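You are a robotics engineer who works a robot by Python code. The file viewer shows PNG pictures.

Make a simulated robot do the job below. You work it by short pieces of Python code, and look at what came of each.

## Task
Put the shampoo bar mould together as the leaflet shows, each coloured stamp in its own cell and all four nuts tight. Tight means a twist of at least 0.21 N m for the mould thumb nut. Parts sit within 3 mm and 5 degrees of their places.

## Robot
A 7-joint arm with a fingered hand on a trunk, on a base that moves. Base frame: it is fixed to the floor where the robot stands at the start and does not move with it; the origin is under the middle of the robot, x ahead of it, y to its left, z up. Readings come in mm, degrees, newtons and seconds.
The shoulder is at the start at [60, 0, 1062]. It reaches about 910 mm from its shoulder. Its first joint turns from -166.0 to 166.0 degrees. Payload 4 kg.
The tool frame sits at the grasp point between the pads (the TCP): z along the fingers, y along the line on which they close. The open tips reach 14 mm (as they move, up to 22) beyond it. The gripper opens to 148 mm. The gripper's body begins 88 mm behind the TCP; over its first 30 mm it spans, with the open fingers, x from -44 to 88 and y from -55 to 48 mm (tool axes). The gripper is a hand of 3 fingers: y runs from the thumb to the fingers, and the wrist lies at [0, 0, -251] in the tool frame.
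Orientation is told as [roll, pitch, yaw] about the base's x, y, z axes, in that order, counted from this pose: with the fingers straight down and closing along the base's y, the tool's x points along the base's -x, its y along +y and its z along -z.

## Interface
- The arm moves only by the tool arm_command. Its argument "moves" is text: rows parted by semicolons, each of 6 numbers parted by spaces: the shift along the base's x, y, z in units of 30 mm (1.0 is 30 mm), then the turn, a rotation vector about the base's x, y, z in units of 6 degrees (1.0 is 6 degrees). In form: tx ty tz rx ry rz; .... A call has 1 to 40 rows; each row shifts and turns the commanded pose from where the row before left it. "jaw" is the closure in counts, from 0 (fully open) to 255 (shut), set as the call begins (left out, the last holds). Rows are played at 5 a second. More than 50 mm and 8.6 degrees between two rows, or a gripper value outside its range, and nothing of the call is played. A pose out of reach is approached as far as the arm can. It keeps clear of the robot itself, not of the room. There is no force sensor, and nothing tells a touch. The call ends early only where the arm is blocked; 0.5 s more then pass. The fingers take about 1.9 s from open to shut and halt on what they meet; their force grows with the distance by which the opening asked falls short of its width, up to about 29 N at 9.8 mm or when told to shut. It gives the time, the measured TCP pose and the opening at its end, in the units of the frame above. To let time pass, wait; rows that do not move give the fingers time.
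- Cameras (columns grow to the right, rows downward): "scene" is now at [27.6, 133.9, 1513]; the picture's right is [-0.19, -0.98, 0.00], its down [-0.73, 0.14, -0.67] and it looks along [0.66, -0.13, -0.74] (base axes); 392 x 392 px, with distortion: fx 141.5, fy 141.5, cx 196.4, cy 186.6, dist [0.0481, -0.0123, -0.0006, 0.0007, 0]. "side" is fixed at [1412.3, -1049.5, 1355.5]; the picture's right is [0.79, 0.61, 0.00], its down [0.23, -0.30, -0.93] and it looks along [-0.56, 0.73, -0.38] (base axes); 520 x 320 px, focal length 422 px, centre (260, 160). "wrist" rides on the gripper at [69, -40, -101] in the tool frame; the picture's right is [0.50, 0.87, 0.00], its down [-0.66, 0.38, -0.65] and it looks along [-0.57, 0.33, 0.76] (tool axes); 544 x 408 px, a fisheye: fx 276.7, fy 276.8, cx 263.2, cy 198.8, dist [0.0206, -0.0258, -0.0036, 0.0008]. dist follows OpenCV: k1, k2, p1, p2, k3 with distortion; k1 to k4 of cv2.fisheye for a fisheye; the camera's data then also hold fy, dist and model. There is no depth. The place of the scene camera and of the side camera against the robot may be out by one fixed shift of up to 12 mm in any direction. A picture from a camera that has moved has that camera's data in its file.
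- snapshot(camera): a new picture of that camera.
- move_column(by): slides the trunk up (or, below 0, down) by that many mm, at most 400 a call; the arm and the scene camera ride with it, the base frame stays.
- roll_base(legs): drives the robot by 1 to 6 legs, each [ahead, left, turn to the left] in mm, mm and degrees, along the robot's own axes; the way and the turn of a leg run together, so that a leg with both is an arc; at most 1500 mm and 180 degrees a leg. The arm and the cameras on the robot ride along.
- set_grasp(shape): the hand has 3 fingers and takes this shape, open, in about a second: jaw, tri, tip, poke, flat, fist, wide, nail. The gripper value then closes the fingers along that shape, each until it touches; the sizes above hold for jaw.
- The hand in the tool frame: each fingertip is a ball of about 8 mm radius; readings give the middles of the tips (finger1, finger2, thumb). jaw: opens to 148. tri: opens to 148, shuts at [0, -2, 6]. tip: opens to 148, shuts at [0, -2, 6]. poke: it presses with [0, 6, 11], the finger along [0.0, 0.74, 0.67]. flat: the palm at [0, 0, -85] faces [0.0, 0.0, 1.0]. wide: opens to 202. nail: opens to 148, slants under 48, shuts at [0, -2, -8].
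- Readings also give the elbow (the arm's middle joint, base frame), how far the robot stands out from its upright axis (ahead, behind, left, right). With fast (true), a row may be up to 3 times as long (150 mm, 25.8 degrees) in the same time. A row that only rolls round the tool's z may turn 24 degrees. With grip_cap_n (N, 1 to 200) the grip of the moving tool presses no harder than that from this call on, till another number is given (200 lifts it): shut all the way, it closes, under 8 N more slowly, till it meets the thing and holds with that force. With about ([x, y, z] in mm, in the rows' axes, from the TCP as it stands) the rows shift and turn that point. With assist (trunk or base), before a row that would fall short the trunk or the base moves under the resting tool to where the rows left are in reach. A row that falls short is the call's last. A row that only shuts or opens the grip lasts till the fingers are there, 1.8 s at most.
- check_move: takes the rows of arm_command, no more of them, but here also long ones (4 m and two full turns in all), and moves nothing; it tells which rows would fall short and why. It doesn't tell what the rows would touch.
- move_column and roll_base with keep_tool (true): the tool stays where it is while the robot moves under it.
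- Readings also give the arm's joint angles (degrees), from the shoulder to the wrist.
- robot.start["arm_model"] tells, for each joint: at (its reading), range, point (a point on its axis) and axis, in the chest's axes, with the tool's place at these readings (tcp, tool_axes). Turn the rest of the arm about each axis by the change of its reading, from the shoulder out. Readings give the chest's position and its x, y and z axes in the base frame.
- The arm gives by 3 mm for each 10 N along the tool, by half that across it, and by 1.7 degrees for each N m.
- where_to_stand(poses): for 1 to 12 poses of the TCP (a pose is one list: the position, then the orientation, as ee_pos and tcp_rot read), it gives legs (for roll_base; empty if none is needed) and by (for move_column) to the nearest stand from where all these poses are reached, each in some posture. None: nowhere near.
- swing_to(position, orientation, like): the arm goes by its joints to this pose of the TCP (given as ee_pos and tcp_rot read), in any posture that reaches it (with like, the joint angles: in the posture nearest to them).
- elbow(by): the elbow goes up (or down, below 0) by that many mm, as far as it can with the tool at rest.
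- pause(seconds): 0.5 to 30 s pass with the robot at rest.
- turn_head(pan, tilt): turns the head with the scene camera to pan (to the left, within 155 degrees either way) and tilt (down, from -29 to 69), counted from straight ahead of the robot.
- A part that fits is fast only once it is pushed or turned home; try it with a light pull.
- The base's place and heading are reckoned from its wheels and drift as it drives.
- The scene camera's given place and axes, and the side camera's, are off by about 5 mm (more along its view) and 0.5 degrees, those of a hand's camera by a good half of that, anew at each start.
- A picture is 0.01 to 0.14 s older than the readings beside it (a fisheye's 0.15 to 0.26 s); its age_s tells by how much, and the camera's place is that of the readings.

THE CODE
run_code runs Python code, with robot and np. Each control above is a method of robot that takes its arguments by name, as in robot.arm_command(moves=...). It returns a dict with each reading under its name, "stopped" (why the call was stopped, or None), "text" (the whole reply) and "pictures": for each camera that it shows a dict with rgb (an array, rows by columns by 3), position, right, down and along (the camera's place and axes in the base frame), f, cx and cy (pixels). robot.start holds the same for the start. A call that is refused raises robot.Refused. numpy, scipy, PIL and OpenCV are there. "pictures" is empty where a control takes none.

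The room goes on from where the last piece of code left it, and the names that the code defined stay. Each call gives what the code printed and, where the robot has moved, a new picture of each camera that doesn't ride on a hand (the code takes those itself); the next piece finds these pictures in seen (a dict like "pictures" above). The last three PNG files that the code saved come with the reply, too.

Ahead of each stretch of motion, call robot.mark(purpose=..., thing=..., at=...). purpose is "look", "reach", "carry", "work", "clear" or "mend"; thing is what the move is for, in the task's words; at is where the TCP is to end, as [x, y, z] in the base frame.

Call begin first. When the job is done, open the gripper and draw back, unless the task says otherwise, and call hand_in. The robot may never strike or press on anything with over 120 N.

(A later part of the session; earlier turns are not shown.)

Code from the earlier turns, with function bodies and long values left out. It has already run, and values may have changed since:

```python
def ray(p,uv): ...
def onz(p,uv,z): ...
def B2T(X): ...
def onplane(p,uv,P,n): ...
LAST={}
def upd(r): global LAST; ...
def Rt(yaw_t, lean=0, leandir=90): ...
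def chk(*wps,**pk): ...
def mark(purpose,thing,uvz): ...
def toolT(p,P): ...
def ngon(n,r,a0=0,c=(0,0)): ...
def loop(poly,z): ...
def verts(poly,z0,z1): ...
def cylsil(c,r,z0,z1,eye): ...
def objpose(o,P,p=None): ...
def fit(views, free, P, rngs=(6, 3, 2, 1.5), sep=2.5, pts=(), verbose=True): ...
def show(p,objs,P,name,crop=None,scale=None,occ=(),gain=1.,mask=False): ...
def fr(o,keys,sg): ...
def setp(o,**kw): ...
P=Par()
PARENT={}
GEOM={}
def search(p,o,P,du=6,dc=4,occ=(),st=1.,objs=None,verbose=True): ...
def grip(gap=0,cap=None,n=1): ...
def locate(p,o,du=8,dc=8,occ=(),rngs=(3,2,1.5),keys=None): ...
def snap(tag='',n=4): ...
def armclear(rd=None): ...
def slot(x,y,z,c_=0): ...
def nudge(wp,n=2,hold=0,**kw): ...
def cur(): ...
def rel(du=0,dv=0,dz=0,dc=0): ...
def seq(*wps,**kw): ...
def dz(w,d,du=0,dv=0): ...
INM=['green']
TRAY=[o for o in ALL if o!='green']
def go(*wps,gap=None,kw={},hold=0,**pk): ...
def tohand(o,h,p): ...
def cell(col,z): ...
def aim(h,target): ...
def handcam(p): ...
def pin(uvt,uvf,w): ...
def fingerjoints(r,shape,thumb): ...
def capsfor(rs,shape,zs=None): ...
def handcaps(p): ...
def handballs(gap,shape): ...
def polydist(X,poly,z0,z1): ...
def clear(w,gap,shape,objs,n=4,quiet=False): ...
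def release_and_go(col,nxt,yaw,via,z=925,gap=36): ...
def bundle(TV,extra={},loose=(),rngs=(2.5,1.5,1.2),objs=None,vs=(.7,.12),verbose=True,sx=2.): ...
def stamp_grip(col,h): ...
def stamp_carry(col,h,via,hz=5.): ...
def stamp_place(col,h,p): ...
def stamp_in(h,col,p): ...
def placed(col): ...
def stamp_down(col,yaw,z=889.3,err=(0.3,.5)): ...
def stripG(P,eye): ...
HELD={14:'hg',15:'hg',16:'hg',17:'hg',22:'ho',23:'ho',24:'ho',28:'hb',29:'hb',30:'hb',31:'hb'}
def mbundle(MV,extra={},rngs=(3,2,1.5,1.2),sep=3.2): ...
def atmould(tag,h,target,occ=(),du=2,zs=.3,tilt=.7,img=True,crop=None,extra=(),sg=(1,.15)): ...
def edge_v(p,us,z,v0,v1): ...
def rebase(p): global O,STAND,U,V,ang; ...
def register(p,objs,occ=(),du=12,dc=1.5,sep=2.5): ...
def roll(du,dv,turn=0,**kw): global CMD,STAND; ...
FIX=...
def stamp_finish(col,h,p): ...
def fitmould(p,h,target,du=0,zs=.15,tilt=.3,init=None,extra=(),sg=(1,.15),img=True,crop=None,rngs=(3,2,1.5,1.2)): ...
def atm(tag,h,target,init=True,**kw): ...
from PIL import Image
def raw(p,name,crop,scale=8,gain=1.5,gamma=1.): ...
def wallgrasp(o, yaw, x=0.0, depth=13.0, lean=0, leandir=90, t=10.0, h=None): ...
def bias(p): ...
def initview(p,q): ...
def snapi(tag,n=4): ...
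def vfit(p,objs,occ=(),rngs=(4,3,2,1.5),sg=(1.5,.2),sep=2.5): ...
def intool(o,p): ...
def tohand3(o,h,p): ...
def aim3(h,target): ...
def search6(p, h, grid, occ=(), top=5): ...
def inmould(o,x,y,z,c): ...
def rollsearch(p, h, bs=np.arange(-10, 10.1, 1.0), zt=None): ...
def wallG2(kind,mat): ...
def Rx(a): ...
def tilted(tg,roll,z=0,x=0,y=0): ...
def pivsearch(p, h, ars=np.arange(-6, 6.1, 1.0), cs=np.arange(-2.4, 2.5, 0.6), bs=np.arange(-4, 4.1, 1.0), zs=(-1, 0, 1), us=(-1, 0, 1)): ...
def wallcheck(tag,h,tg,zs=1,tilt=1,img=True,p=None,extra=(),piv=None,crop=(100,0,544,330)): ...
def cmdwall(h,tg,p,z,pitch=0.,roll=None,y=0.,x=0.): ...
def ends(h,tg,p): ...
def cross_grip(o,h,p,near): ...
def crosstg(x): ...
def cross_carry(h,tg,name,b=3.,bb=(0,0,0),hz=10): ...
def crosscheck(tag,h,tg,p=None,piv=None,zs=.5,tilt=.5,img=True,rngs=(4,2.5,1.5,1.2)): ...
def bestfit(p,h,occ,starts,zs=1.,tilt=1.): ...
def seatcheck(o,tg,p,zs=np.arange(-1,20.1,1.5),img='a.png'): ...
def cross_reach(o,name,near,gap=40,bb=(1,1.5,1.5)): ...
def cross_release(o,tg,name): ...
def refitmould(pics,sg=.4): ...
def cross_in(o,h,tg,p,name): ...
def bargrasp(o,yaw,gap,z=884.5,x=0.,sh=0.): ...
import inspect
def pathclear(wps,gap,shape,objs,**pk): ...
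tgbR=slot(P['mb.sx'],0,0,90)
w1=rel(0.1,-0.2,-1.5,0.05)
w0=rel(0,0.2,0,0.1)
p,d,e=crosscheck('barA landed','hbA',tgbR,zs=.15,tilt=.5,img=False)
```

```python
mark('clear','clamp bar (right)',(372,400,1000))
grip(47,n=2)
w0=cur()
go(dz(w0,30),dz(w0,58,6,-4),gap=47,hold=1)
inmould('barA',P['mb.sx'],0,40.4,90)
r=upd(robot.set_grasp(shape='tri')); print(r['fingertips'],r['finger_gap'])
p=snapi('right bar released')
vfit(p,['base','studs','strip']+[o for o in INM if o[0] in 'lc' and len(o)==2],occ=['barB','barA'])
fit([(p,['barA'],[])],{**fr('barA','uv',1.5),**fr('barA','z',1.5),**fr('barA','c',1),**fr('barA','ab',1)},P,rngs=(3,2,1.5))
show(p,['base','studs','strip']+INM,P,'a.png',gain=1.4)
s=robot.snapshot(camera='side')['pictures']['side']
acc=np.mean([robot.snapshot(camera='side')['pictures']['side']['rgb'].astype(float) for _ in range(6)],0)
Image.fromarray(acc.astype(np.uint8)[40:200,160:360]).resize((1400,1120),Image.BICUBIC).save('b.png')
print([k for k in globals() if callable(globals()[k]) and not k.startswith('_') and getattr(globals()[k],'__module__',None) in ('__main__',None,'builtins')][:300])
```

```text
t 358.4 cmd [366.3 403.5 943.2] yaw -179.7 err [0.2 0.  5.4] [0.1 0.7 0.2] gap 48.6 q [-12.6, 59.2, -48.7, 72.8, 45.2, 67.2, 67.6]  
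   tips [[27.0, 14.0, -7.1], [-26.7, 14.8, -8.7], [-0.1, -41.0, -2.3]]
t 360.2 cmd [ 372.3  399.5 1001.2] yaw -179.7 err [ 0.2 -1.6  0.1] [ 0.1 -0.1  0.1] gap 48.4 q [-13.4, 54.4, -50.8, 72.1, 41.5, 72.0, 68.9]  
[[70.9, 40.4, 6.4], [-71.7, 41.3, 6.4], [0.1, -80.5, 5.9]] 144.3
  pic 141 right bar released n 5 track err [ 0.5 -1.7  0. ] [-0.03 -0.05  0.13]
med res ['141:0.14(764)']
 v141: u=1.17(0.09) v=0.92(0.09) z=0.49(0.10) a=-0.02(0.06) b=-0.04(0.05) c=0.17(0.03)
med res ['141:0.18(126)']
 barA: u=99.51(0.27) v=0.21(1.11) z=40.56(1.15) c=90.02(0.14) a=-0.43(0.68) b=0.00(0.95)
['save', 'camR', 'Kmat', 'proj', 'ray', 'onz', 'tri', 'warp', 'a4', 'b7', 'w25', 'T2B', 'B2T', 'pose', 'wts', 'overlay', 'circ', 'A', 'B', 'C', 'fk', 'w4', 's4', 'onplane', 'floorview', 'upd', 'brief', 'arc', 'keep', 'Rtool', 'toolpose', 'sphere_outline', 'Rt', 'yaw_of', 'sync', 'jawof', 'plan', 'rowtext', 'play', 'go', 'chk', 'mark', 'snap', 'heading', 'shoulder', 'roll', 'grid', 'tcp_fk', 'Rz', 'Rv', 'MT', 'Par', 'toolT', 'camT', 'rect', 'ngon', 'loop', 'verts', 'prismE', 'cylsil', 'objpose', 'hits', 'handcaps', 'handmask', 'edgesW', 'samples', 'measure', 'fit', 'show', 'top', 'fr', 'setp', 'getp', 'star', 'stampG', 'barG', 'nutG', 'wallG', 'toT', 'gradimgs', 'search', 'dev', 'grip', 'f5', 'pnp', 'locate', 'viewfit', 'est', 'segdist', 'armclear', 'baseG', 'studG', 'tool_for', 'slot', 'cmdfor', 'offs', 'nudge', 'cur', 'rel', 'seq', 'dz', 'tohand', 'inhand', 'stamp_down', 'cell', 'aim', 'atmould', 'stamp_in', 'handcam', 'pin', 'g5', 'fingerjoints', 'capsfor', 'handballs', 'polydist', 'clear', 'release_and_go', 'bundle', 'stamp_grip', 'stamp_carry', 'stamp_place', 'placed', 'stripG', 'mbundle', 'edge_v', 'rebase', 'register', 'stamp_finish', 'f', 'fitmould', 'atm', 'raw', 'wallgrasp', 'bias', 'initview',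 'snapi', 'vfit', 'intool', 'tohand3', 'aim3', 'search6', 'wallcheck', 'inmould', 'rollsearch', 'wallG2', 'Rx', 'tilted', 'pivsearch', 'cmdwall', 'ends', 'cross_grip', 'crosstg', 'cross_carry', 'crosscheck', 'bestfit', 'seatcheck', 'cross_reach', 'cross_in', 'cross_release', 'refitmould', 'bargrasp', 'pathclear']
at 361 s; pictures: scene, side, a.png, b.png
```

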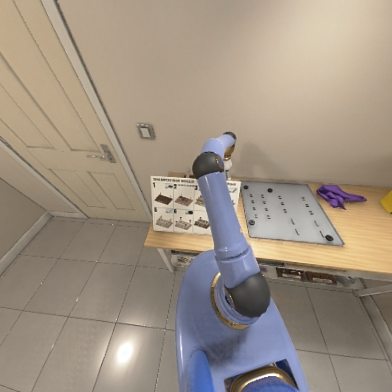

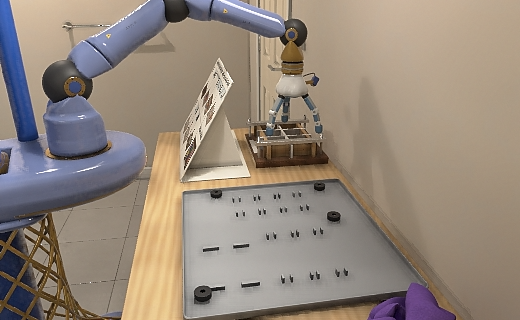

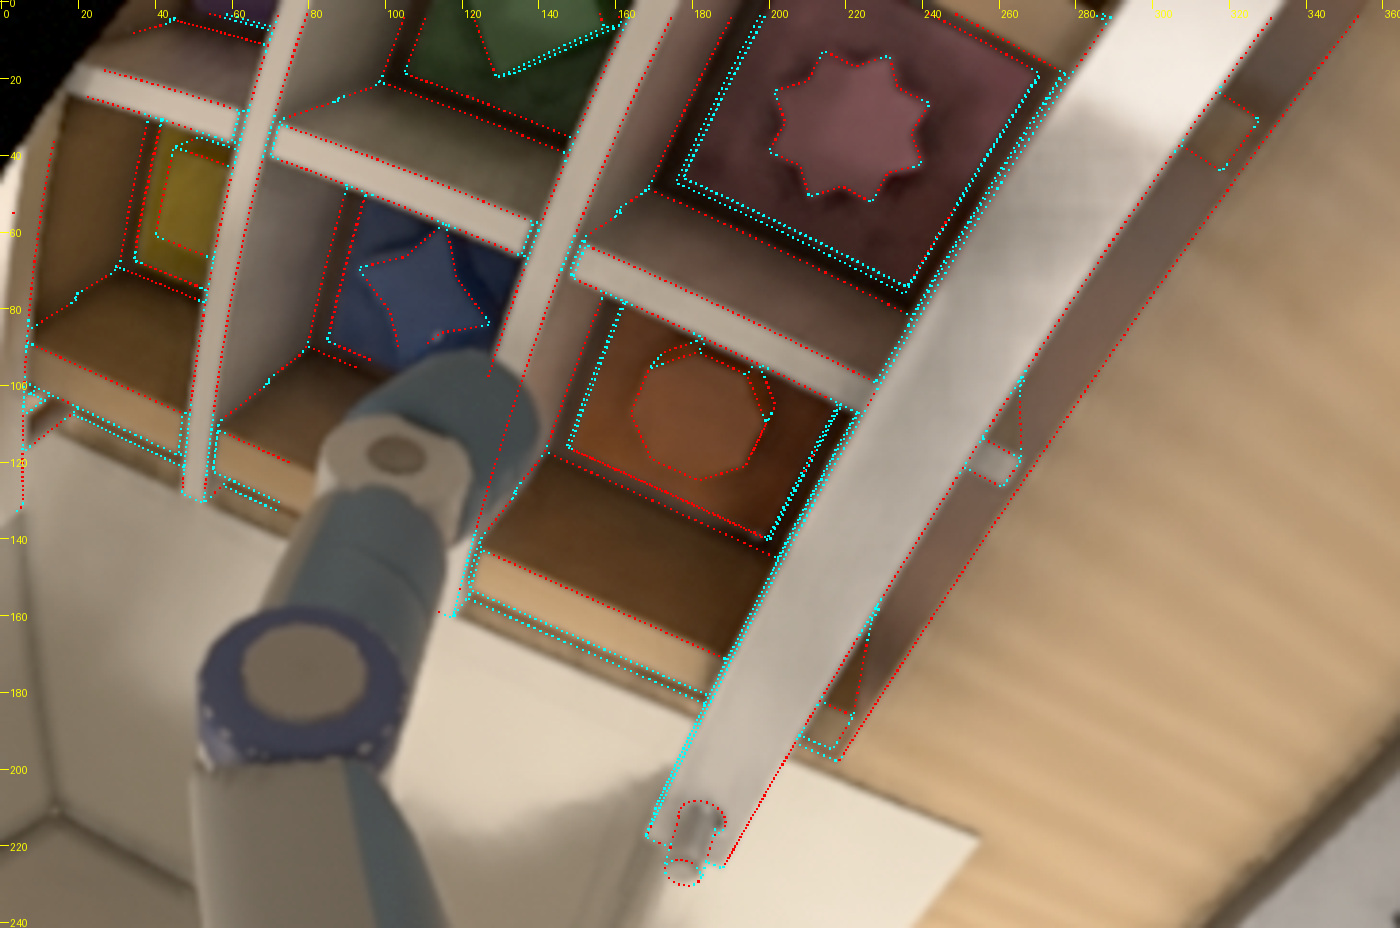

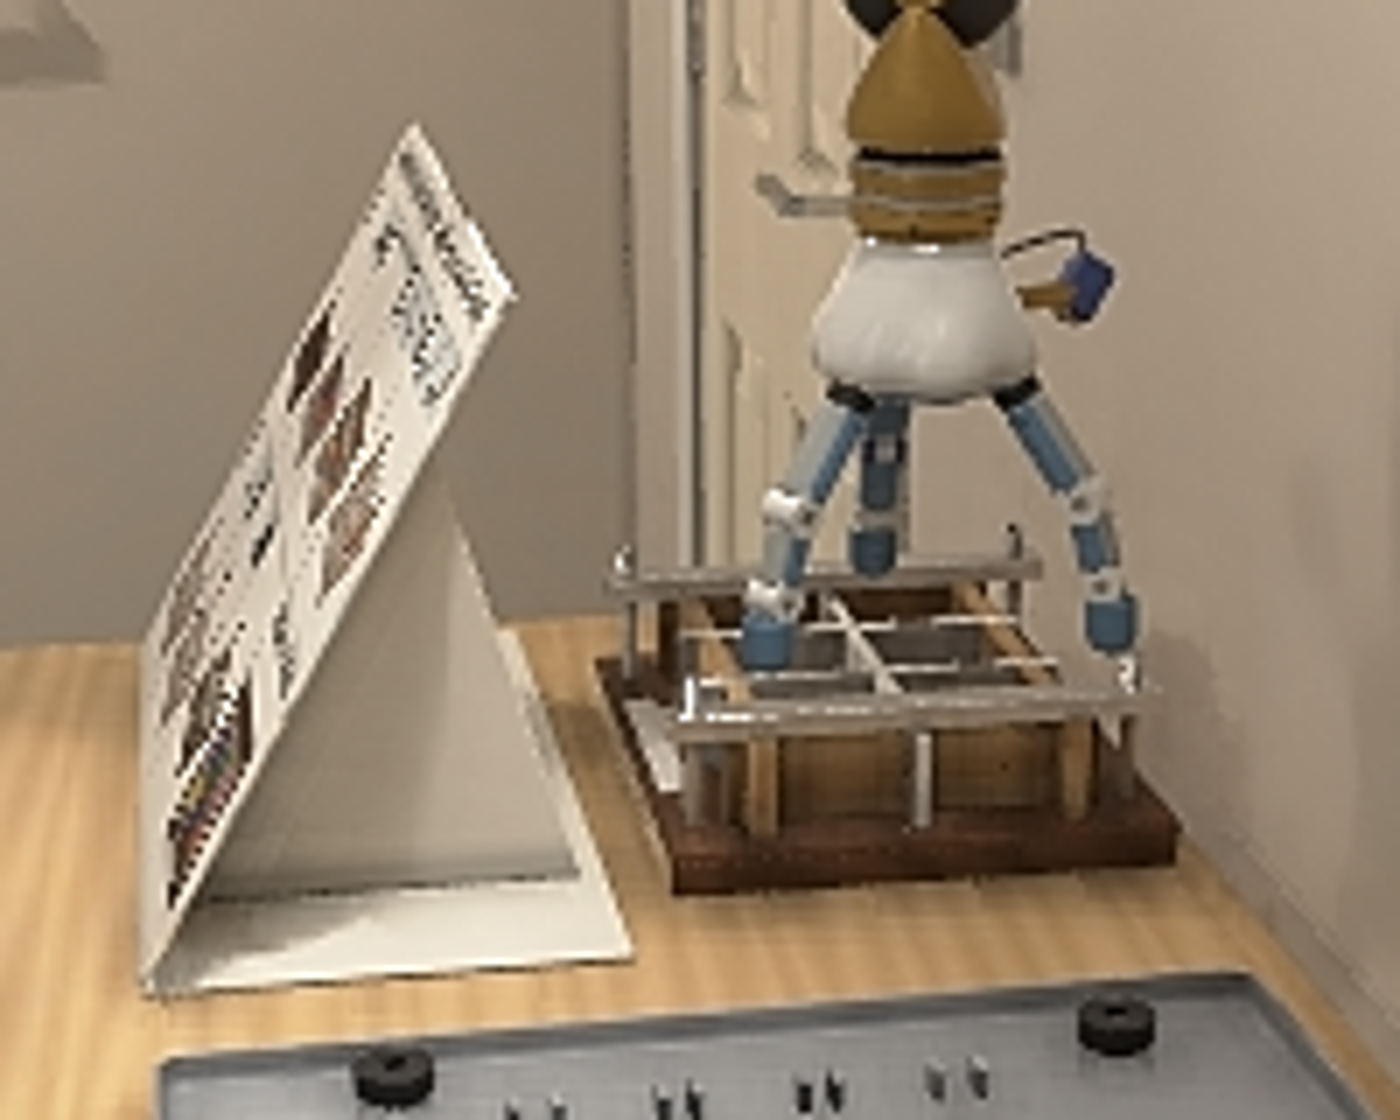

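```python
print({k:round(v,2) for k,v in P.items() if k.startswith('nut') or k.startswith('mb.')})
for yw in (-120,-130,-140,-150,-160):
    print(yw,end=' '); clear((P['nut4.u'],P['nut4.v'],897.7,Rt(yw)),40,'jaw',['nut4'],n=3)
```

```text
{'nut.r': 14.61, 'nut.t': 12.83, 'nut.hr': 3.0, 'nut1.u': 549.45, 'nut1.v': 169.21, 'nut2.u': 553.01, 'nut2.v': 433.85, 'nut3.u': 707.25, 'nut3.v': 420.14, 'nut4.u': 916.65, 'nut4.v': 124.1, 'nut1.c': 0.0, 'nut3.c': 0.0, 'nut4.c': 0.0, 'mb.l': 262.32, 'mb.w': 217.16, 'mb.t': 18.0, 'mb.pw': 50.5, 'mb.px': 64.51, 'mb.py': 32.23, 'mb.gl': 238.87, 'mb.gy': 66.43, 'mb.gn': 6.98, 'mb.gw': 11.27, 'mb.pd': 4.82, 'mb.gd': 4.51, 'mb.sx': 98.97, 'mb.sy': 94.79, 'mb.sr': 3.94, 'mb.sh': 66.3, 'mb.wl': 121.2, 'mb.ww': 14.27, 'mb.wy': 95.77}
-120    clear [(-5.9, 'post', 'f0.2'), (-3.1, 'rim', 'f2.2'), (3.3, 'rim', 'f1.2')]
-130    clear [(-1.3, 'post', 'f0.2'), (-0.2, 'rim', 'f2.2'), (3.7, 'rim', 'f1.2')]
-140    clear [(3.4, 'rim', 'f2.2'), (3.9, 'post', 'f0.2'), (4.6, 'nut4', 'f2.2')]
-150    clear [(4.5, 'nut4', 'f2.2'), (5.7, 'rim', 'f1.2'), (7.4, 'rim', 'f1.2')]
-160    clear [(1.1, 'rim', 'f1.2'), (4.2, 'post', 'f2.2'), (4.6, 'nut4', 'f2.2')]
at 361 s; pictures: none, as the robot has not moved
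```

```python
wN=(P['nut4.u']-1.5,P['nut4.v']+0.5,922.,Rt(-147))
wps=[(560,340,995,-170),(890,142,950,-148),wN]
print(chk(*wps,vmax=46)[:120])
pathclear(wps,60,'jaw',TRAY+['studs'],vmax=46)
mark('reach','thumb nut 1 (front right)',(wN[0],wN[1],897.5))
go(*wps,gap=40,vmax=46,vend=8,hold=2)
print(LAST['fingertips'])
p=snap('over nut4')
locate(p,'nut4',du=6)
show(p,TRAY,P,'a.png',crop=(130,60,400,290),gain=1.4)
print(toolT(p,P)[0],bias(p))
```

```text
every row is in reach
fingertips at the last pose, as now bent (base frame): [[1044.0, -585.0, 916.0], [1020.0, -725.0, 
18 rows; path clear [(16.7, 'rim', 'f2.2', [915.0, 125.0, 922.0]), (19.4, 'post', 'f0.2', [915.0, 125.0, 922.0]), (22.3, 'nut4', 'f1.2', [915.0, 125.0, 922.0]), (48.4, 'WALL', 'cam', [380.0, 397.0, 1001.0]), (58.9, 'pin', 'f0.2', [768.0, 215.0, 967.0])]
t 365.4 cmd [915.1 124.6 922. ] yaw -147.0 err [ 1.7 -0.9 -0.3] [-0.03 -0.14 -0.3 ] gap 40.3 q [56.3, 61.5, -40.9, 67.3, 39.5, 64.6, -24.1]  
[[24.1, 13.7, 5.8], [-23.4, 14.1, 6.0], [0.1, -27.6, 6.4]]
  pic 142 over nut4 n 5 track err [ 2.3 -1.5  0.4] [-0.03 -0.09 -0.33]
search nut4 0.46 [-1.  0.] 0
med res ['142:0.46(67)']
 nut4: u=915.48(0.10) v=123.86(0.14)
[917.41 123.14 922.36] [ 2.26 -1.46  0.36]
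at 365 s; pictures: scene, side, a.png
```

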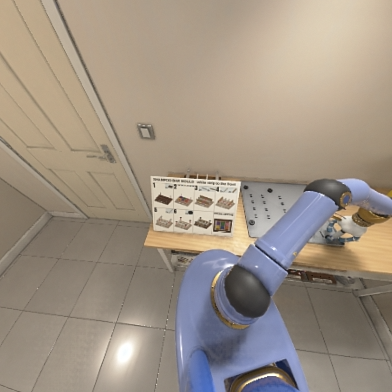

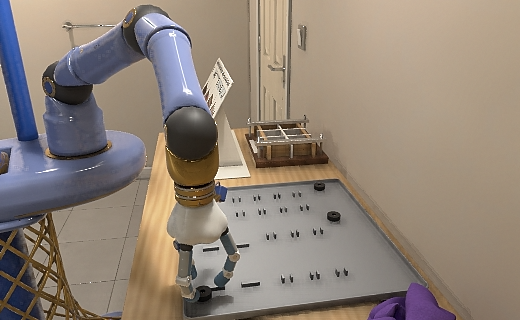

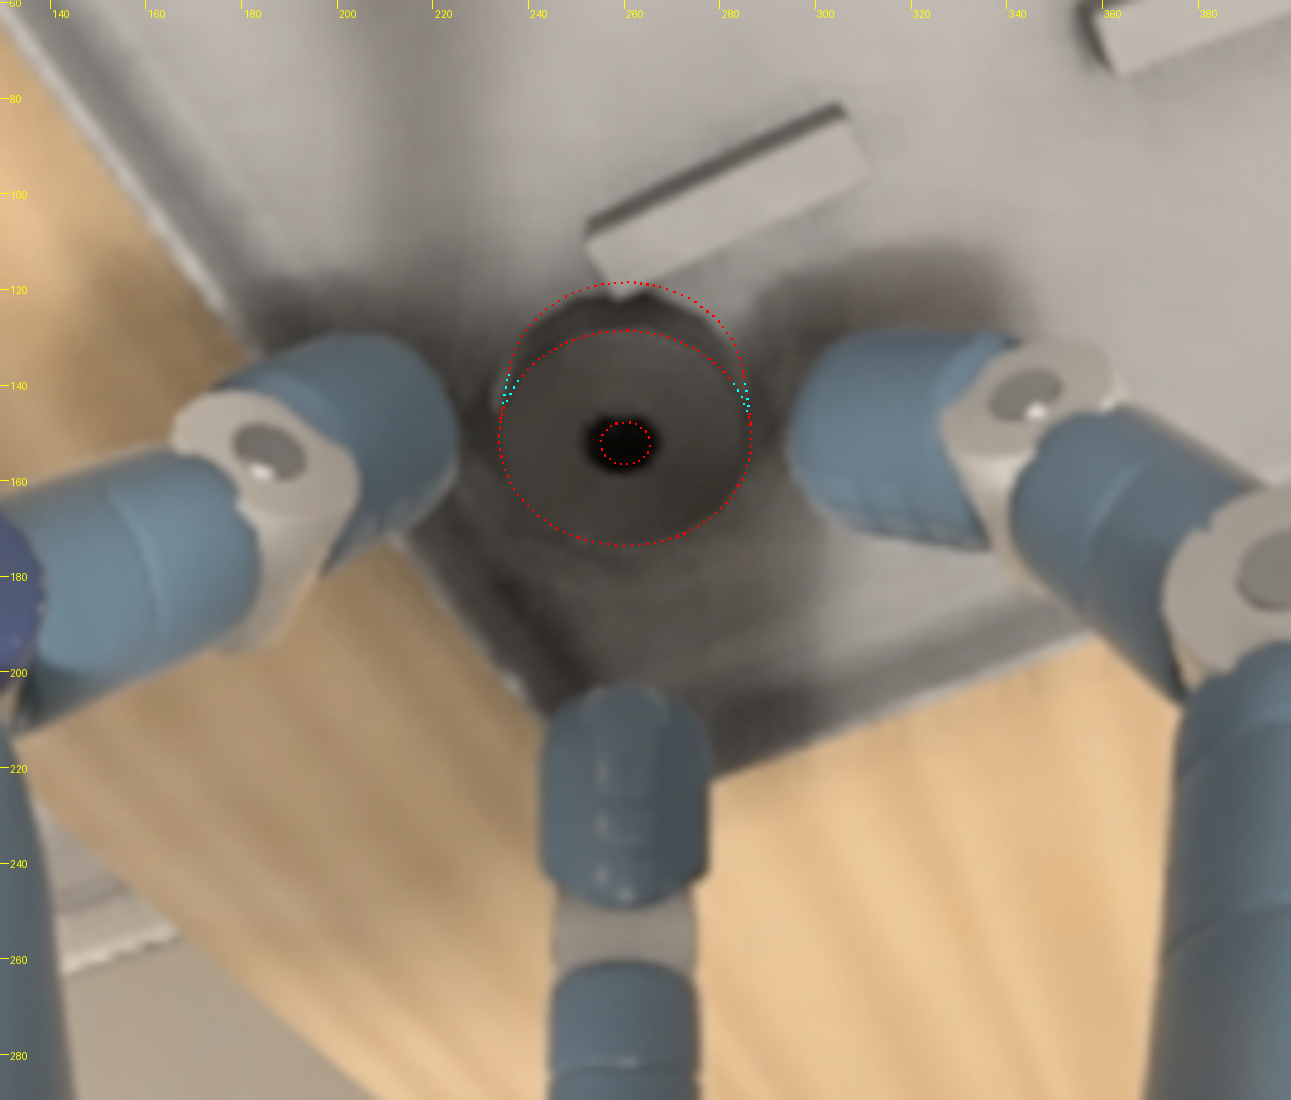

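```python
def nutG(P,eye):
    r,t=P['nut.r'],P['nut.t']; pl=ngon(24,r)
    return np.concatenate([loop(pl,t),loop(pl,0),cylsil((0,0),r,0,t,eye),loop(ngon(16,P['nut.hr']),t)]),[(pl,0,t)]
for k in ('nut1','nut2','nut3','nut4'): GEOM[k]=nutG
P['nut.hr']=4.2
fit([(p,['nut4'],[])],{**fr('nut4','uv',2),'nut.r':1,'nut.t':.7,'nut.hr':1},P,rngs=(2.5,2,1.5))
show(p,TRAY,P,'a.png',crop=(210,100,310,190),gain=2.2)
raw(p,'b.png',(210,100,310,190),12,2.6,1)
```

```text
med res ['142:0.40(91)']
 nut4: u=916.11(0.17) v=123.16(0.13)
 nut: r=14.58(0.12) t=11.54(0.35) hr=4.34(0.11)
at 365 s; pictures: a.png, b.png
```

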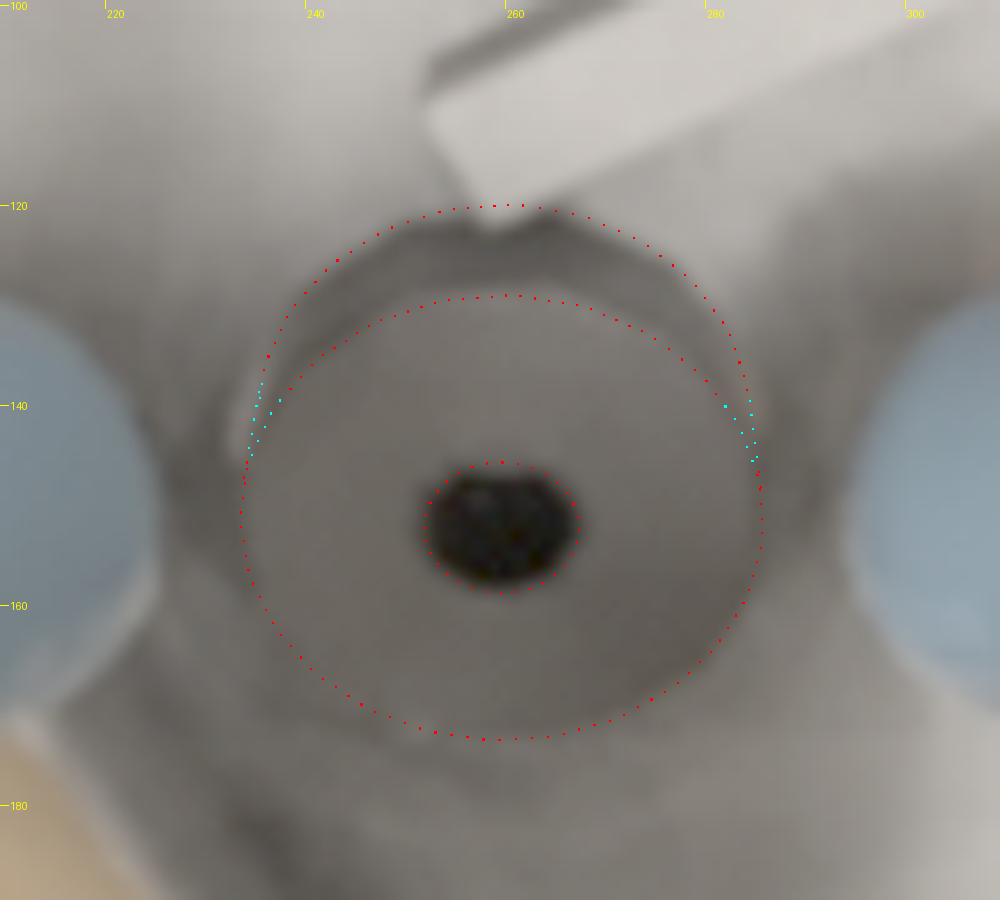

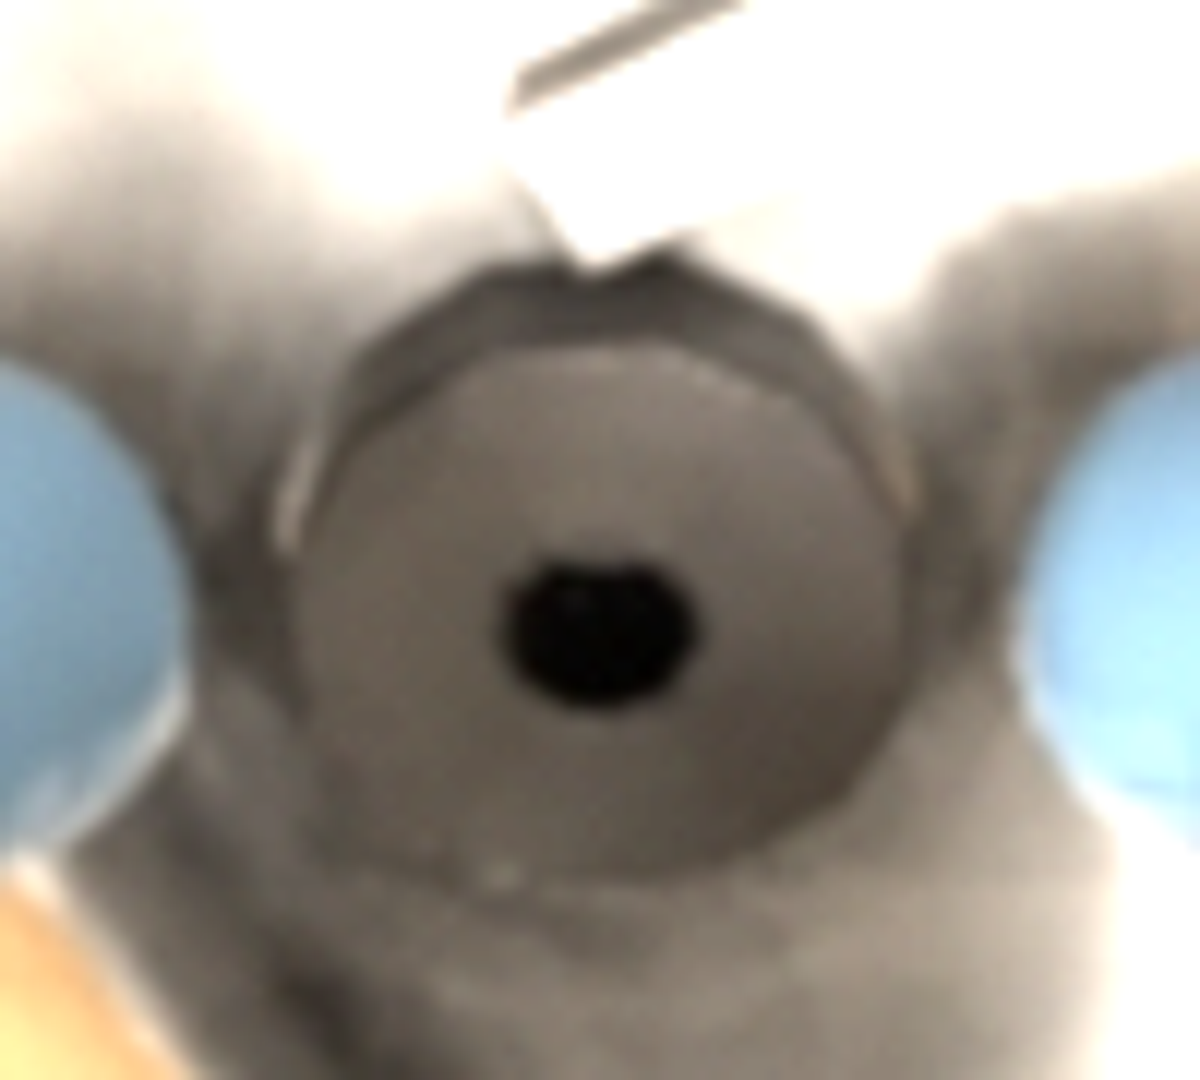

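```python
def nutG(P,eye):
    r,t=P['nut.r'],P['nut.t']; pl=ngon(12,r)
    return np.concatenate([loop(pl,t),loop(pl,0),verts(pl,0,t)*1.0,loop(ngon(16,P['nut.hr']),t)]),[(pl,0,t)]
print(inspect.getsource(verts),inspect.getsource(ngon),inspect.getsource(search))
for k in ('nut1','nut2','nut3','nut4'): GEOM[k]=nutG
P['nut.r']=14.8; P['nut.t']=12.
search6(p,'nut4',dict(c=np.arange(-15,15,2.5),u=[-.5,0,.5],v=[-.5,0,.5]),top=3)
fit([(p,['nut4'],[])],{**fr('nut4','uv',2),'nut4.c':4,'nut.r':1,'nut.t':.7,'nut.hr':1},P,rngs=(2,1.5,1.2))
show(p,TRAY,P,'a.png',crop=(210,100,310,190),gain=2.2)
```

```text
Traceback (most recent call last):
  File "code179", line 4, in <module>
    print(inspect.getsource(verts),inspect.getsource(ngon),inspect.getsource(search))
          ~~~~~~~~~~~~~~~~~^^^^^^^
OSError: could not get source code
at 365 s; pictures: none, as the robot has not moved
```

```python
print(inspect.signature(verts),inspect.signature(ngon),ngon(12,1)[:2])
def nutG(P,eye):
    r,t=P['nut.r'],P['nut.t']; pl=ngon(12,r)
    return np.concatenate([loop(pl,t),loop(pl,0),cylsil((0,0),r*.985,0,t,eye),loop(ngon(16,P['nut.hr']),t)]),[(pl,0,t)]
for k in ('nut1','nut2','nut3','nut4'): GEOM[k]=nutG
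P['nut.r']=14.8; P['nut.t']=12.
best=[]
for c in np.arange(-15,15,5.):
    P['nut4.c']=c
    fit([(p,['nut4'],[])],{**fr('nut4','uv',2),'nut4.c':4},P,rngs=(2,1.5,1.2))
```

```text
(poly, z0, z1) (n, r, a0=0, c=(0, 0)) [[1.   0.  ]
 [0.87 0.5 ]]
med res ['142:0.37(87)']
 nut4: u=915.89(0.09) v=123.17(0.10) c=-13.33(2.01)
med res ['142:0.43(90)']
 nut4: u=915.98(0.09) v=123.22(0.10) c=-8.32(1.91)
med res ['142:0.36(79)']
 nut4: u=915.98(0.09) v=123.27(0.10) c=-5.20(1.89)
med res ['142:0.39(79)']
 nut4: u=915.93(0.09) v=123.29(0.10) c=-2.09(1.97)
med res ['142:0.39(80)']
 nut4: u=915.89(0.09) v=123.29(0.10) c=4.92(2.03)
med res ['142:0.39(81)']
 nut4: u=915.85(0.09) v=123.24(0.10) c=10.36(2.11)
at 365 s; pictures: none, as the robot has not moved
```

```python
P['nut4.c']=-10
w=(915.9-2.0,123.2+1.3,897.6,Rt(-147))
seq(dz(w,17),dz(w,9),dz(w,3),w,w)
p0=snapi('at nut4'); locate(p0,'nut4',du=3); print(toolT(p0,P)[0])
grip(0,10,n=3)
p=snapi('nut4 gripped')
PARENT['hn']='tool'; GEOM['hn']=nutG; setp('hn',u=0,v=0,z=882.2-toolT(p,P)[0][2],a=0,b=0,c=0)
search(p,'hn',P,3,0,st=.5)
fit([(p,['hn'],[])],{**fr('hn','uv',2),'hn.c':6},P,rngs=(2,1.5,1.2))
show(p,['hn'],P,'a.png',crop=(160,100,360,260),gain=2.)
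```

```text
t 366.4 cmd [913.9 124.5 897.6] yaw -147.0 err [ 1.  -0.4  1.4] [-0.03 -0.14  0.2 ] gap 40.6 q [56.5, 63.3, -39.7, 67.8, 40.2, 62.1, -24.9]  
  pic 143 at nut4 n 5 track err [ 1.4 -0.2  1.7] [ 0.04 -0.09  0.18]
search nut4 0.53 [0. 0.] 0
med res ['143:0.76(101)']
 nut4: u=916.11(0.10) v=122.67(0.08)
[915.3  124.32 899.26]
t 368.0 cmd [913.9 124.5 897.6] yaw -147.0 err [ 0.1 -0.5  1.4] [-0.17 -0.11  0.2 ] gap 27.1 q [56.5, 63.3, -39.7, 67.9, 40.2, 62.1, -24.9]  
   tips [[18.1, 10.5, 5.9], [-16.6, 9.9, 5.5], [0.3, -19.7, 5.7]]
  pic 144 nut4 gripped n 5 track err [ 1.1 -0.4  0.7] [-0.07 -0.03  0.14]
search hn 0.57 [ 1.5 -1. ] 0
med res ['144:0.50(42)']
 hn: u=-0.75(0.14) v=1.52(0.11) c=1.41(2.98)
at 368 s; pictures: scene, side, a.png
```

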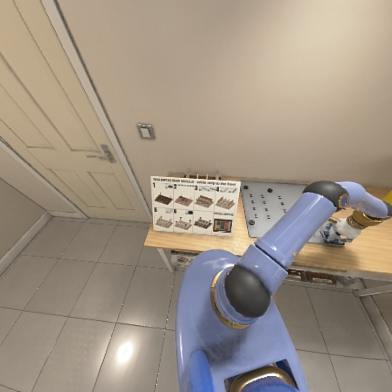

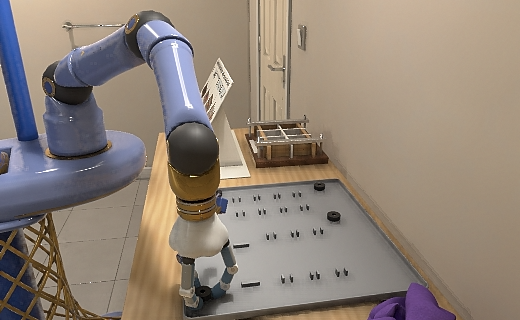

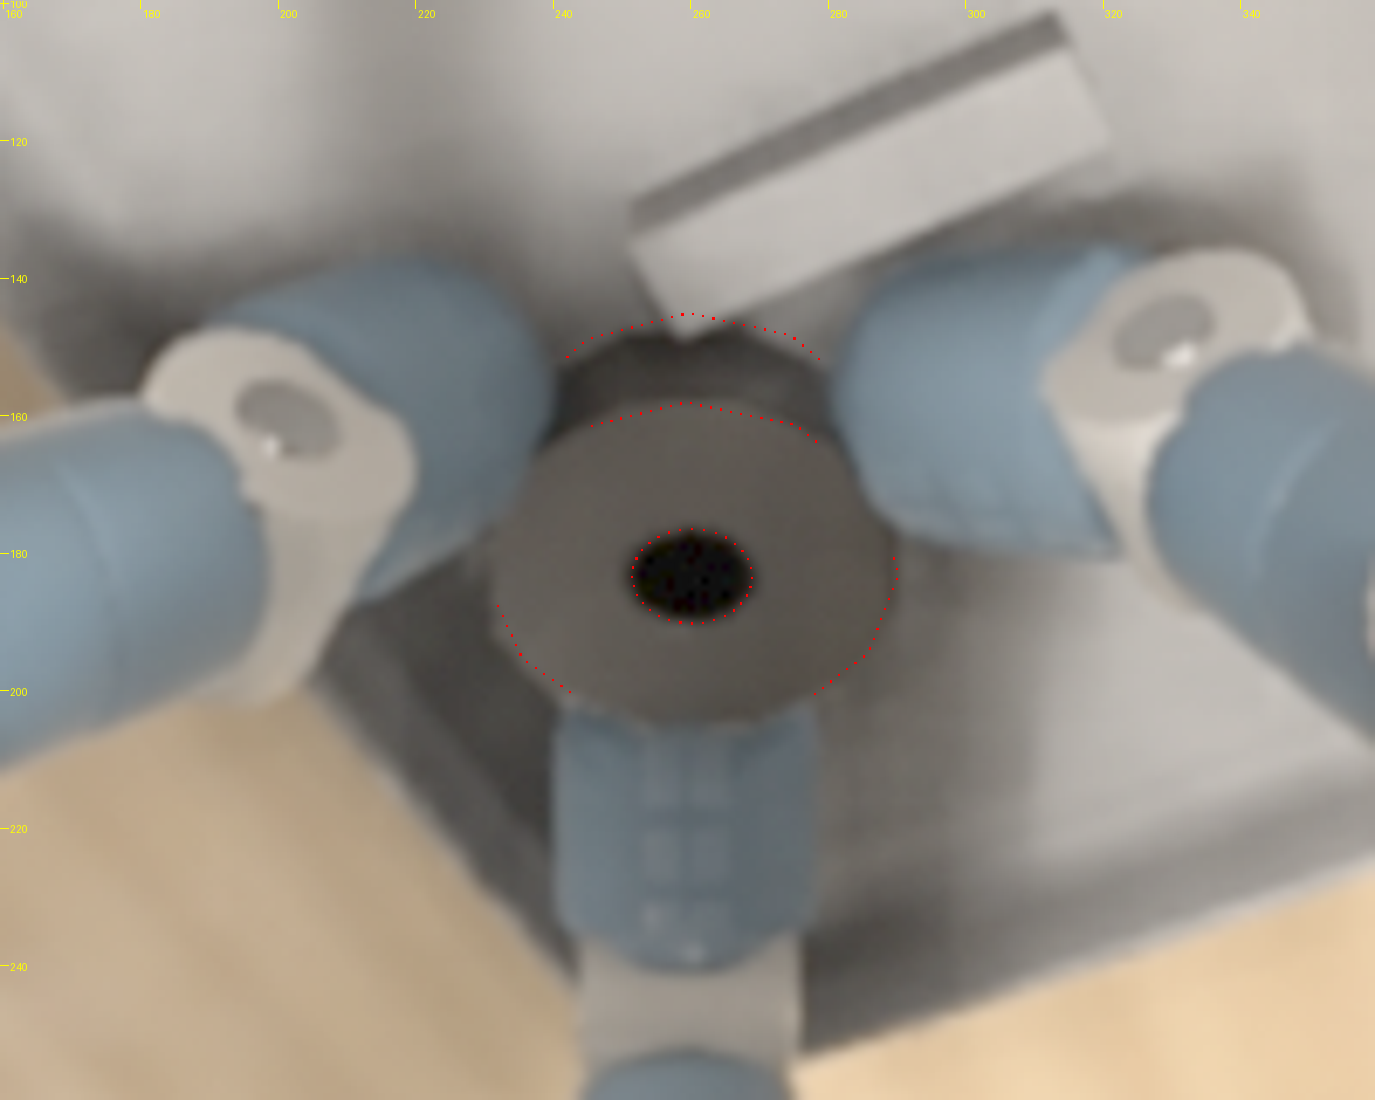

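```python
P['nut.t']=12.8; P['nut.r']=14.8
setp('hn',z=-16.0)
fit([(p,['hn'],[])],{**fr('hn','uv',2),'hn.c':6},P,rngs=(2,1.5,1.2))
sd=robot.snapshot(camera='side')['pictures']['side']
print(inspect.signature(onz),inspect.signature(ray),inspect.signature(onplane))
def sray(px,py):
    d=np.array(sd['along'])+np.array(sd['right'])*(px-sd['cx'])/sd['f']+np.array(sd['down'])*(py-sd['cy'])/sd['f']
    o=B2T(np.array(sd['position'])); return o,B2T(np.array(sd['position'])+d)-o
def s_on(px,py,ax,val):
    o,d=sray(px,py); return o+d*(val-o[ax])/d[ax]
Z7=lambda x,y:(160+x/7-.5,40+y/7-.5)
print('base FR bottom',s_on(*Z7(675,893),2,880),'true',slot(131.2,-108.6,-19)[0])
print('base BR bottom',s_on(*Z7(1177,863),2,880),'true',slot(131.2,108.6,-19)[0])
print('plate corner',s_on(*Z7(632,958),2,880)); g=s_on(*Z7(580,877),2,883); print('gusset foot',g)
print('gusset hyp',s_on(*Z7(437,480),0,g[0]))
print('plate front corner',s_on(*Z7(143,995),2,880)); 
print('panel top',s_on(*Z7(517,297),0,s_on(*Z7(143,995),2,880)[0]))
print('table back edge',s_on(*Z7(1250,895),2,880),s_on(*Z7(1400,1040),2,880))
```

```text
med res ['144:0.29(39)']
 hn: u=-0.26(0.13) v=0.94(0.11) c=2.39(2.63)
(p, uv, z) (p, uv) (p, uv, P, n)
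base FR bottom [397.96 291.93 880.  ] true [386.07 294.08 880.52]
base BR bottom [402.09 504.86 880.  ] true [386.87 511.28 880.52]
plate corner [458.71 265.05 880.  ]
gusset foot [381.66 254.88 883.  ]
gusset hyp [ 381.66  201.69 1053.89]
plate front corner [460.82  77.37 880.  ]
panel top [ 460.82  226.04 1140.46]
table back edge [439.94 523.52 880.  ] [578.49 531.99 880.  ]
at 368 s; pictures: none, as the robot has not moved
```

```python
def box(u0,u1,v0,v1): return np.array([[u0,v0],[u1,v0],[u1,v1],[u0,v1]],float)
for uc in (369,102):
    for z0 in range(883,1060,20):
        FIX.append(('rib',box(uc-4,uc+4,100,260-(z0-883)*54/171),z0,z0+20))
FIX.append(('plate',box(28,446,80,268.5),880,884))
def stud(sx,sy): return slot(sx*P['mb.sx'],sy*P['mb.sy'],0)[0]
S=stud(1,-1); print(S)
for z in (982,965):
  for yw in (20,10,0,-10,-30,-50,-60,-70,-90,-120,-150,-180,-210,-240,-270,-290):
    r_=clear((S[0],S[1],z,Rt(yw)),38,'jaw',['c1','lA'],quiet=True); print(z,yw,r_[:2])
```

```text
[353.89 308.01 899.52]
982 20 [(15.7, 'leaf', 'cam'), (25.3, 'leaftop', 'cam')]
982 10 [(5.1, 'leaf', 'cam'), (16.1, 'leaf', 'cam')]
982 0 [(-2.9, 'leaf', 'cam'), (7.1, 'leaf', 'cam')]
982 -10 [(-7.6, 'leaf', 'cam'), (0.4, 'leaf', 'cam')]
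982 -30 [(-9.0, 'leaf', 'cam'), (-5.0, 'leaf', 'cam')]
982 -50 [(-7.6, 'leaf', 'cam'), (0.4, 'leaf', 'cam')]
982 -60 [(-2.9, 'leaf', 'cam'), (7.1, 'leaf', 'cam')]
982 -70 [(5.1, 'leaf', 'cam'), (16.1, 'leaf', 'cam')]
982 -90 [(23.7, 'rib', 'f2.0'), (25.0, 'rib', 'f2.0')]
982 -120 [(27.7, 'lA', 'f0.2'), (29.0, 'c1', 'f0.2')]
982 -150 [(28.1, 'c1', 'f0.2'), (28.3, 'lA', 'f0.2')]
982 -180 [(27.7, 'lA', 'f0.2'), (28.9, 'rib', 'f1.1')]
982 -210 [(23.7, 'rib', 'f1.0'), (24.3, 'rib', 'f1.1')]
982 -240 [(28.0, 'lA', 'f2.2'), (29.3, 'c1', 'f2.2')]
982 -270 [(28.4, 'c1', 'f2.2'), (28.6, 'lA', 'f2.2')]
982 -290 [(28.0, 'lA', 'f2.2'), (28.7, 'c1', 'f2.2')]
965 20 [(11.3, 'lA', 'f1.2'), (16.3, 'c1', 'f1.2')]
965 10 [(10.8, 'lA', 'f1.2'), (14.4, 'c1', 'f1.2')]
965 0 [(7.3, 'leaf', 'cam'), (10.5, 'leaf', 'cam')]
965 -10 [(0.7, 'leaf', 'cam'), (5.1, 'leaf', 'cam')]
965 -30 [(-4.6, 'leaf', 'cam'), (2.2, 'leaf', 'cam')]
965 -50 [(0.7, 'leaf', 'cam'), (5.1, 'leaf', 'cam')]
965 -60 [(7.3, 'leaf', 'cam'), (10.5, 'leaf', 'cam')]
965 -70 [(10.8, 'lA', 'f1.2'), (15.2, 'c1', 'f1.2')]
965 -90 [(12.6, 'lA', 'f0.2'), (18.1, 'c1', 'f0.2')]
965 -120 [(10.7, 'lA', 'f0.2'), (12.7, 'c1', 'f0.2')]
965 -150 [(11.1, 'c1', 'f0.2'), (11.7, 'lA', 'f0.2')]
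965 -180 [(10.7, 'lA', 'f0.2'), (13.3, 'c1', 'f0.2')]
965 -210 [(13.0, 'lA', 'f2.2'), (18.1, 'c1', 'f2.2')]
965 -240 [(11.0, 'lA', 'f2.2'), (12.9, 'c1', 'f2.2')]
965 -270 [(11.4, 'c1', 'f2.2'), (12.0, 'lA', 'f2.2')]
965 -290 [(11.0, 'lA', 'f2.2'), (12.0, 'c1', 'f2.2')]
at 368 s; pictures: none, as the robot has not moved
```

```python
TRAY.remove('nut4')
wh=(S[0]-1.2,S[1]+0.6,989.,Rt(-77))
wps=[dz(cur(),45),(720,240,992,-125),(480,325,1005,-90),(wh[0]+16,wh[1]+3,1001,-77),wh]
print(chk(*wps,vmax=42,acc=8)[:120])
pathclear(wps,28,'jaw',TRAY+['barA','c1'],vmax=42,acc=8)
mark('carry','thumb nut 1 (front right)',(wh[0],wh[1],981))
go(*wps,vmax=42,acc=8,vend=6,hold=2)
armclear(); print(LAST['fingertips'],LAST["joints allow a turn about the tool's z of"])
p=snap('nut over FR stud'); n='v%d'%p['id']; setp(n,u=1.,v=0.3,z=0.2,a=0,b=0,c=0.1)
show(p,['base','studs','strip','hn']+INM,P,'a.png',gain=1.4)
```

```text
every row is in reach
fingertips at the last pose, as now bent (base frame): [[692.0, -115.0, 985.0], [723.0, -132.0, 98
21 rows; path clear [(6.1, 'post', 'f0.2', [914.0, 125.0, 903.0]), (11.2, 'rim', 'f2.2', [914.0, 125.0, 903.0]), (11.7, 'leaf', 'cam', [353.0, 309.0, 989.0]), (12.7, 'leaftop', 'cam', [368.0, 311.0, 999.0]), (24.6, 'barA', 'f1.2', [353.0, 309.0, 989.0])]
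t 372.9 cmd [352.7 308.6 989. ] yaw -77.0 err [-0.6 -2.3 -1.3] [ 0.2   0.46 -0.  ] gap 27.0 q [-10.5, 34.1, -28.7, 98.7, 20.6, 52.3, -22.9]  
   elbow [ 321.   32. 1410.] axis distance to leaflet top: upper 316 fore 120 hand 78
[[17.7, 9.0, 4.9], [-16.6, 9.9, 5.5], [0.3, -19.7, 5.7]] [220.0, -210.0]
  pic 145 nut over FR stud n 5 track err [-0.3 -1.3 -0.8] [ 0.15  0.49 -0.05]
at 373 s; pictures: scene, side, a.png
```

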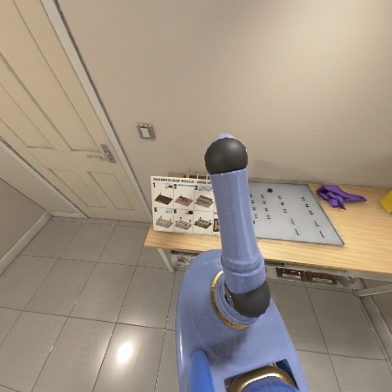

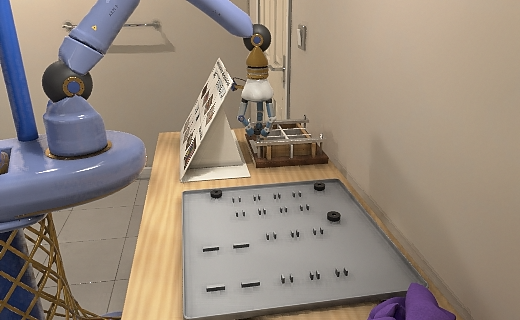

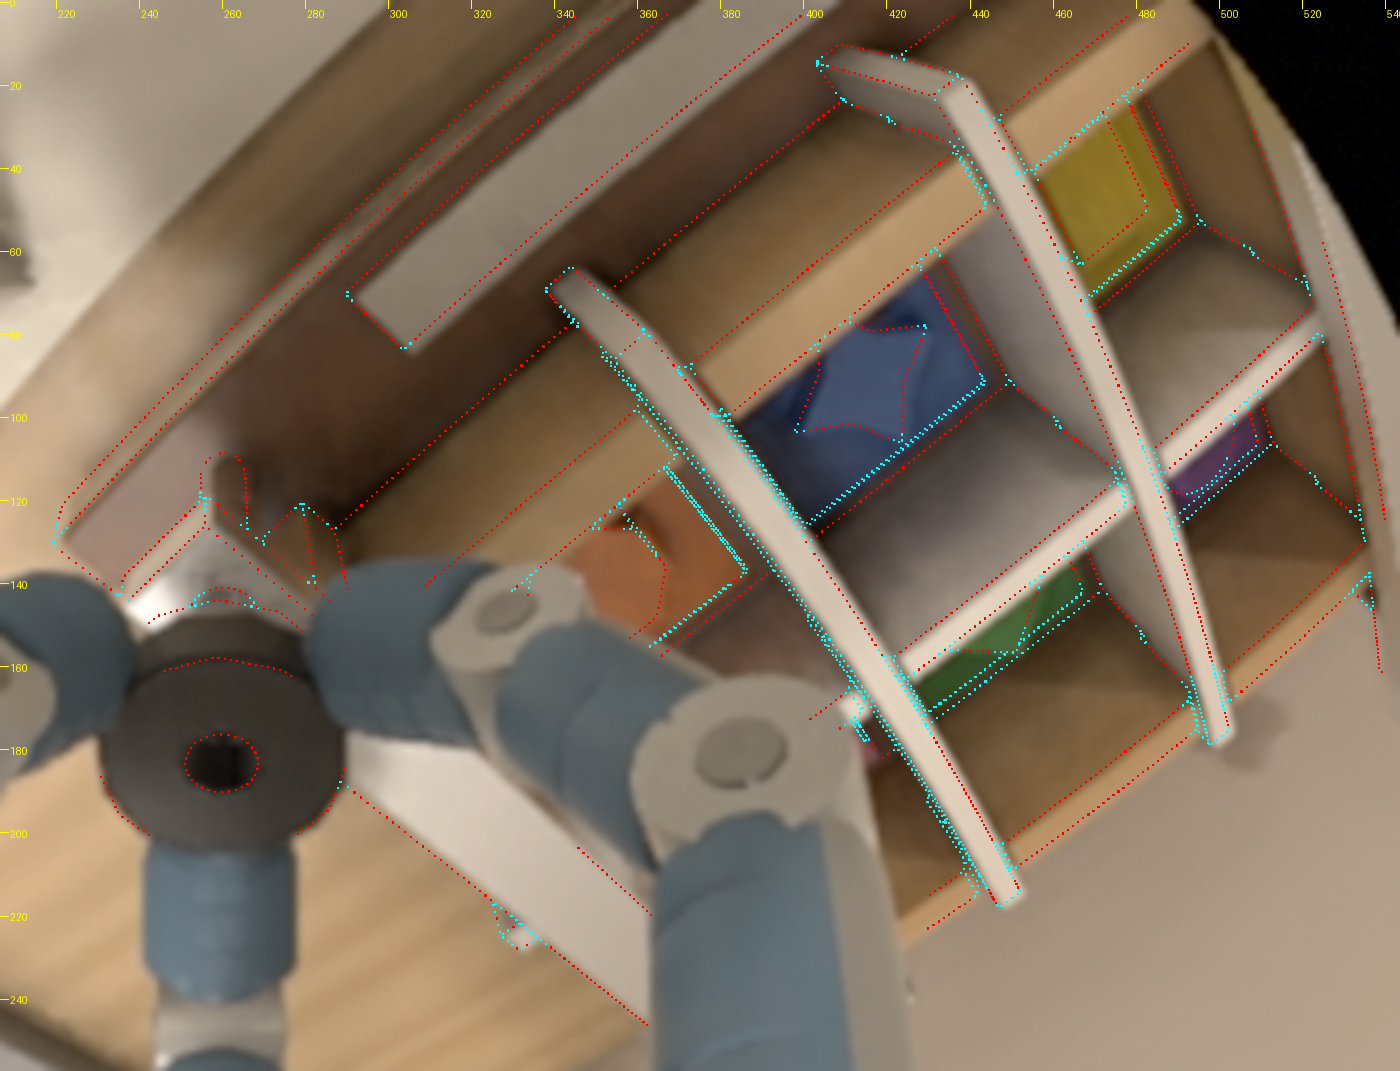

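```python
print([ (j.get('range')) for j in robot.start['arm_model']['joints']] if 'joints' in robot.start['arm_model'] else robot.start['arm_model'].keys())
WALLS=[o for o in INM if o[0] in 'lc' and len(o)==2]
def mview(p,h=None,rngs=(4,2.5,1.5,1.2),sg=1.5):
    n='v%d'%p['id']; pr={n+'.'+x:P[n+'.'+x] for x in 'uvzabc'}
    fit([(p,['base','studs','strip','barA','barB']+WALLS,([h] if h else [])+[o for o in INM if o not in WALLS and not o.startswith('bar')])],{**fr(n,'uvz',sg),**fr(n,'ab',.15),**fr(n,'c',.3)},P,rngs=rngs,sep=2.5,prior0=pr)
def nutcheck(p,S,h='hn',fitn=True,img=True):
    mview(p,h)
    if fitn: fit([(p,[h],[])],{**fr(h,'uv',1.5),h+'.c':6},P,rngs=(2,1.5,1.2)); HELD[p['id']]=h
    t,R=toolT(p,P); to,Ro=objpose(h,P,p)
    print('   tcp-stud',(t-S)[:2].round(2),'tcp z %.2f'%t[2],'nut-stud',(to-S)[:2].round(2),'nut bottom %.2f'%to[2],'tilt',np.degrees(Ro[:2,2]).round(2),'bias',bias(p).round(2))
    if img: show(p,['base','studs','strip',h]+INM,P,'a.png',crop=(150,40,450,270),gain=1.6)
    return to-S
d=nutcheck(p,S)
```

```text
dict_keys(['at', 'range', 'point', 'axis', 'slides', 'tcp', 'tool_axes'])
med res ['145:0.25(1032)']
 v145: u=1.77(0.10) v=-1.00(0.08) z=0.32(0.14) a=-0.19(0.04) b=-0.11(0.05) c=0.07(0.03)
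med res ['145:0.56(49)']
 hn: u=-0.40(0.12) v=1.30(0.12) c=2.38(2.38)
   tcp-stud [ 0.23 -1.69] tcp z 988.55 nut-stud [ 1.3  -1.02] nut bottom 972.54 tilt [0.38 0.04] bias [ 1.43 -2.29 -0.45]
at 373 s; pictures: a.png
```

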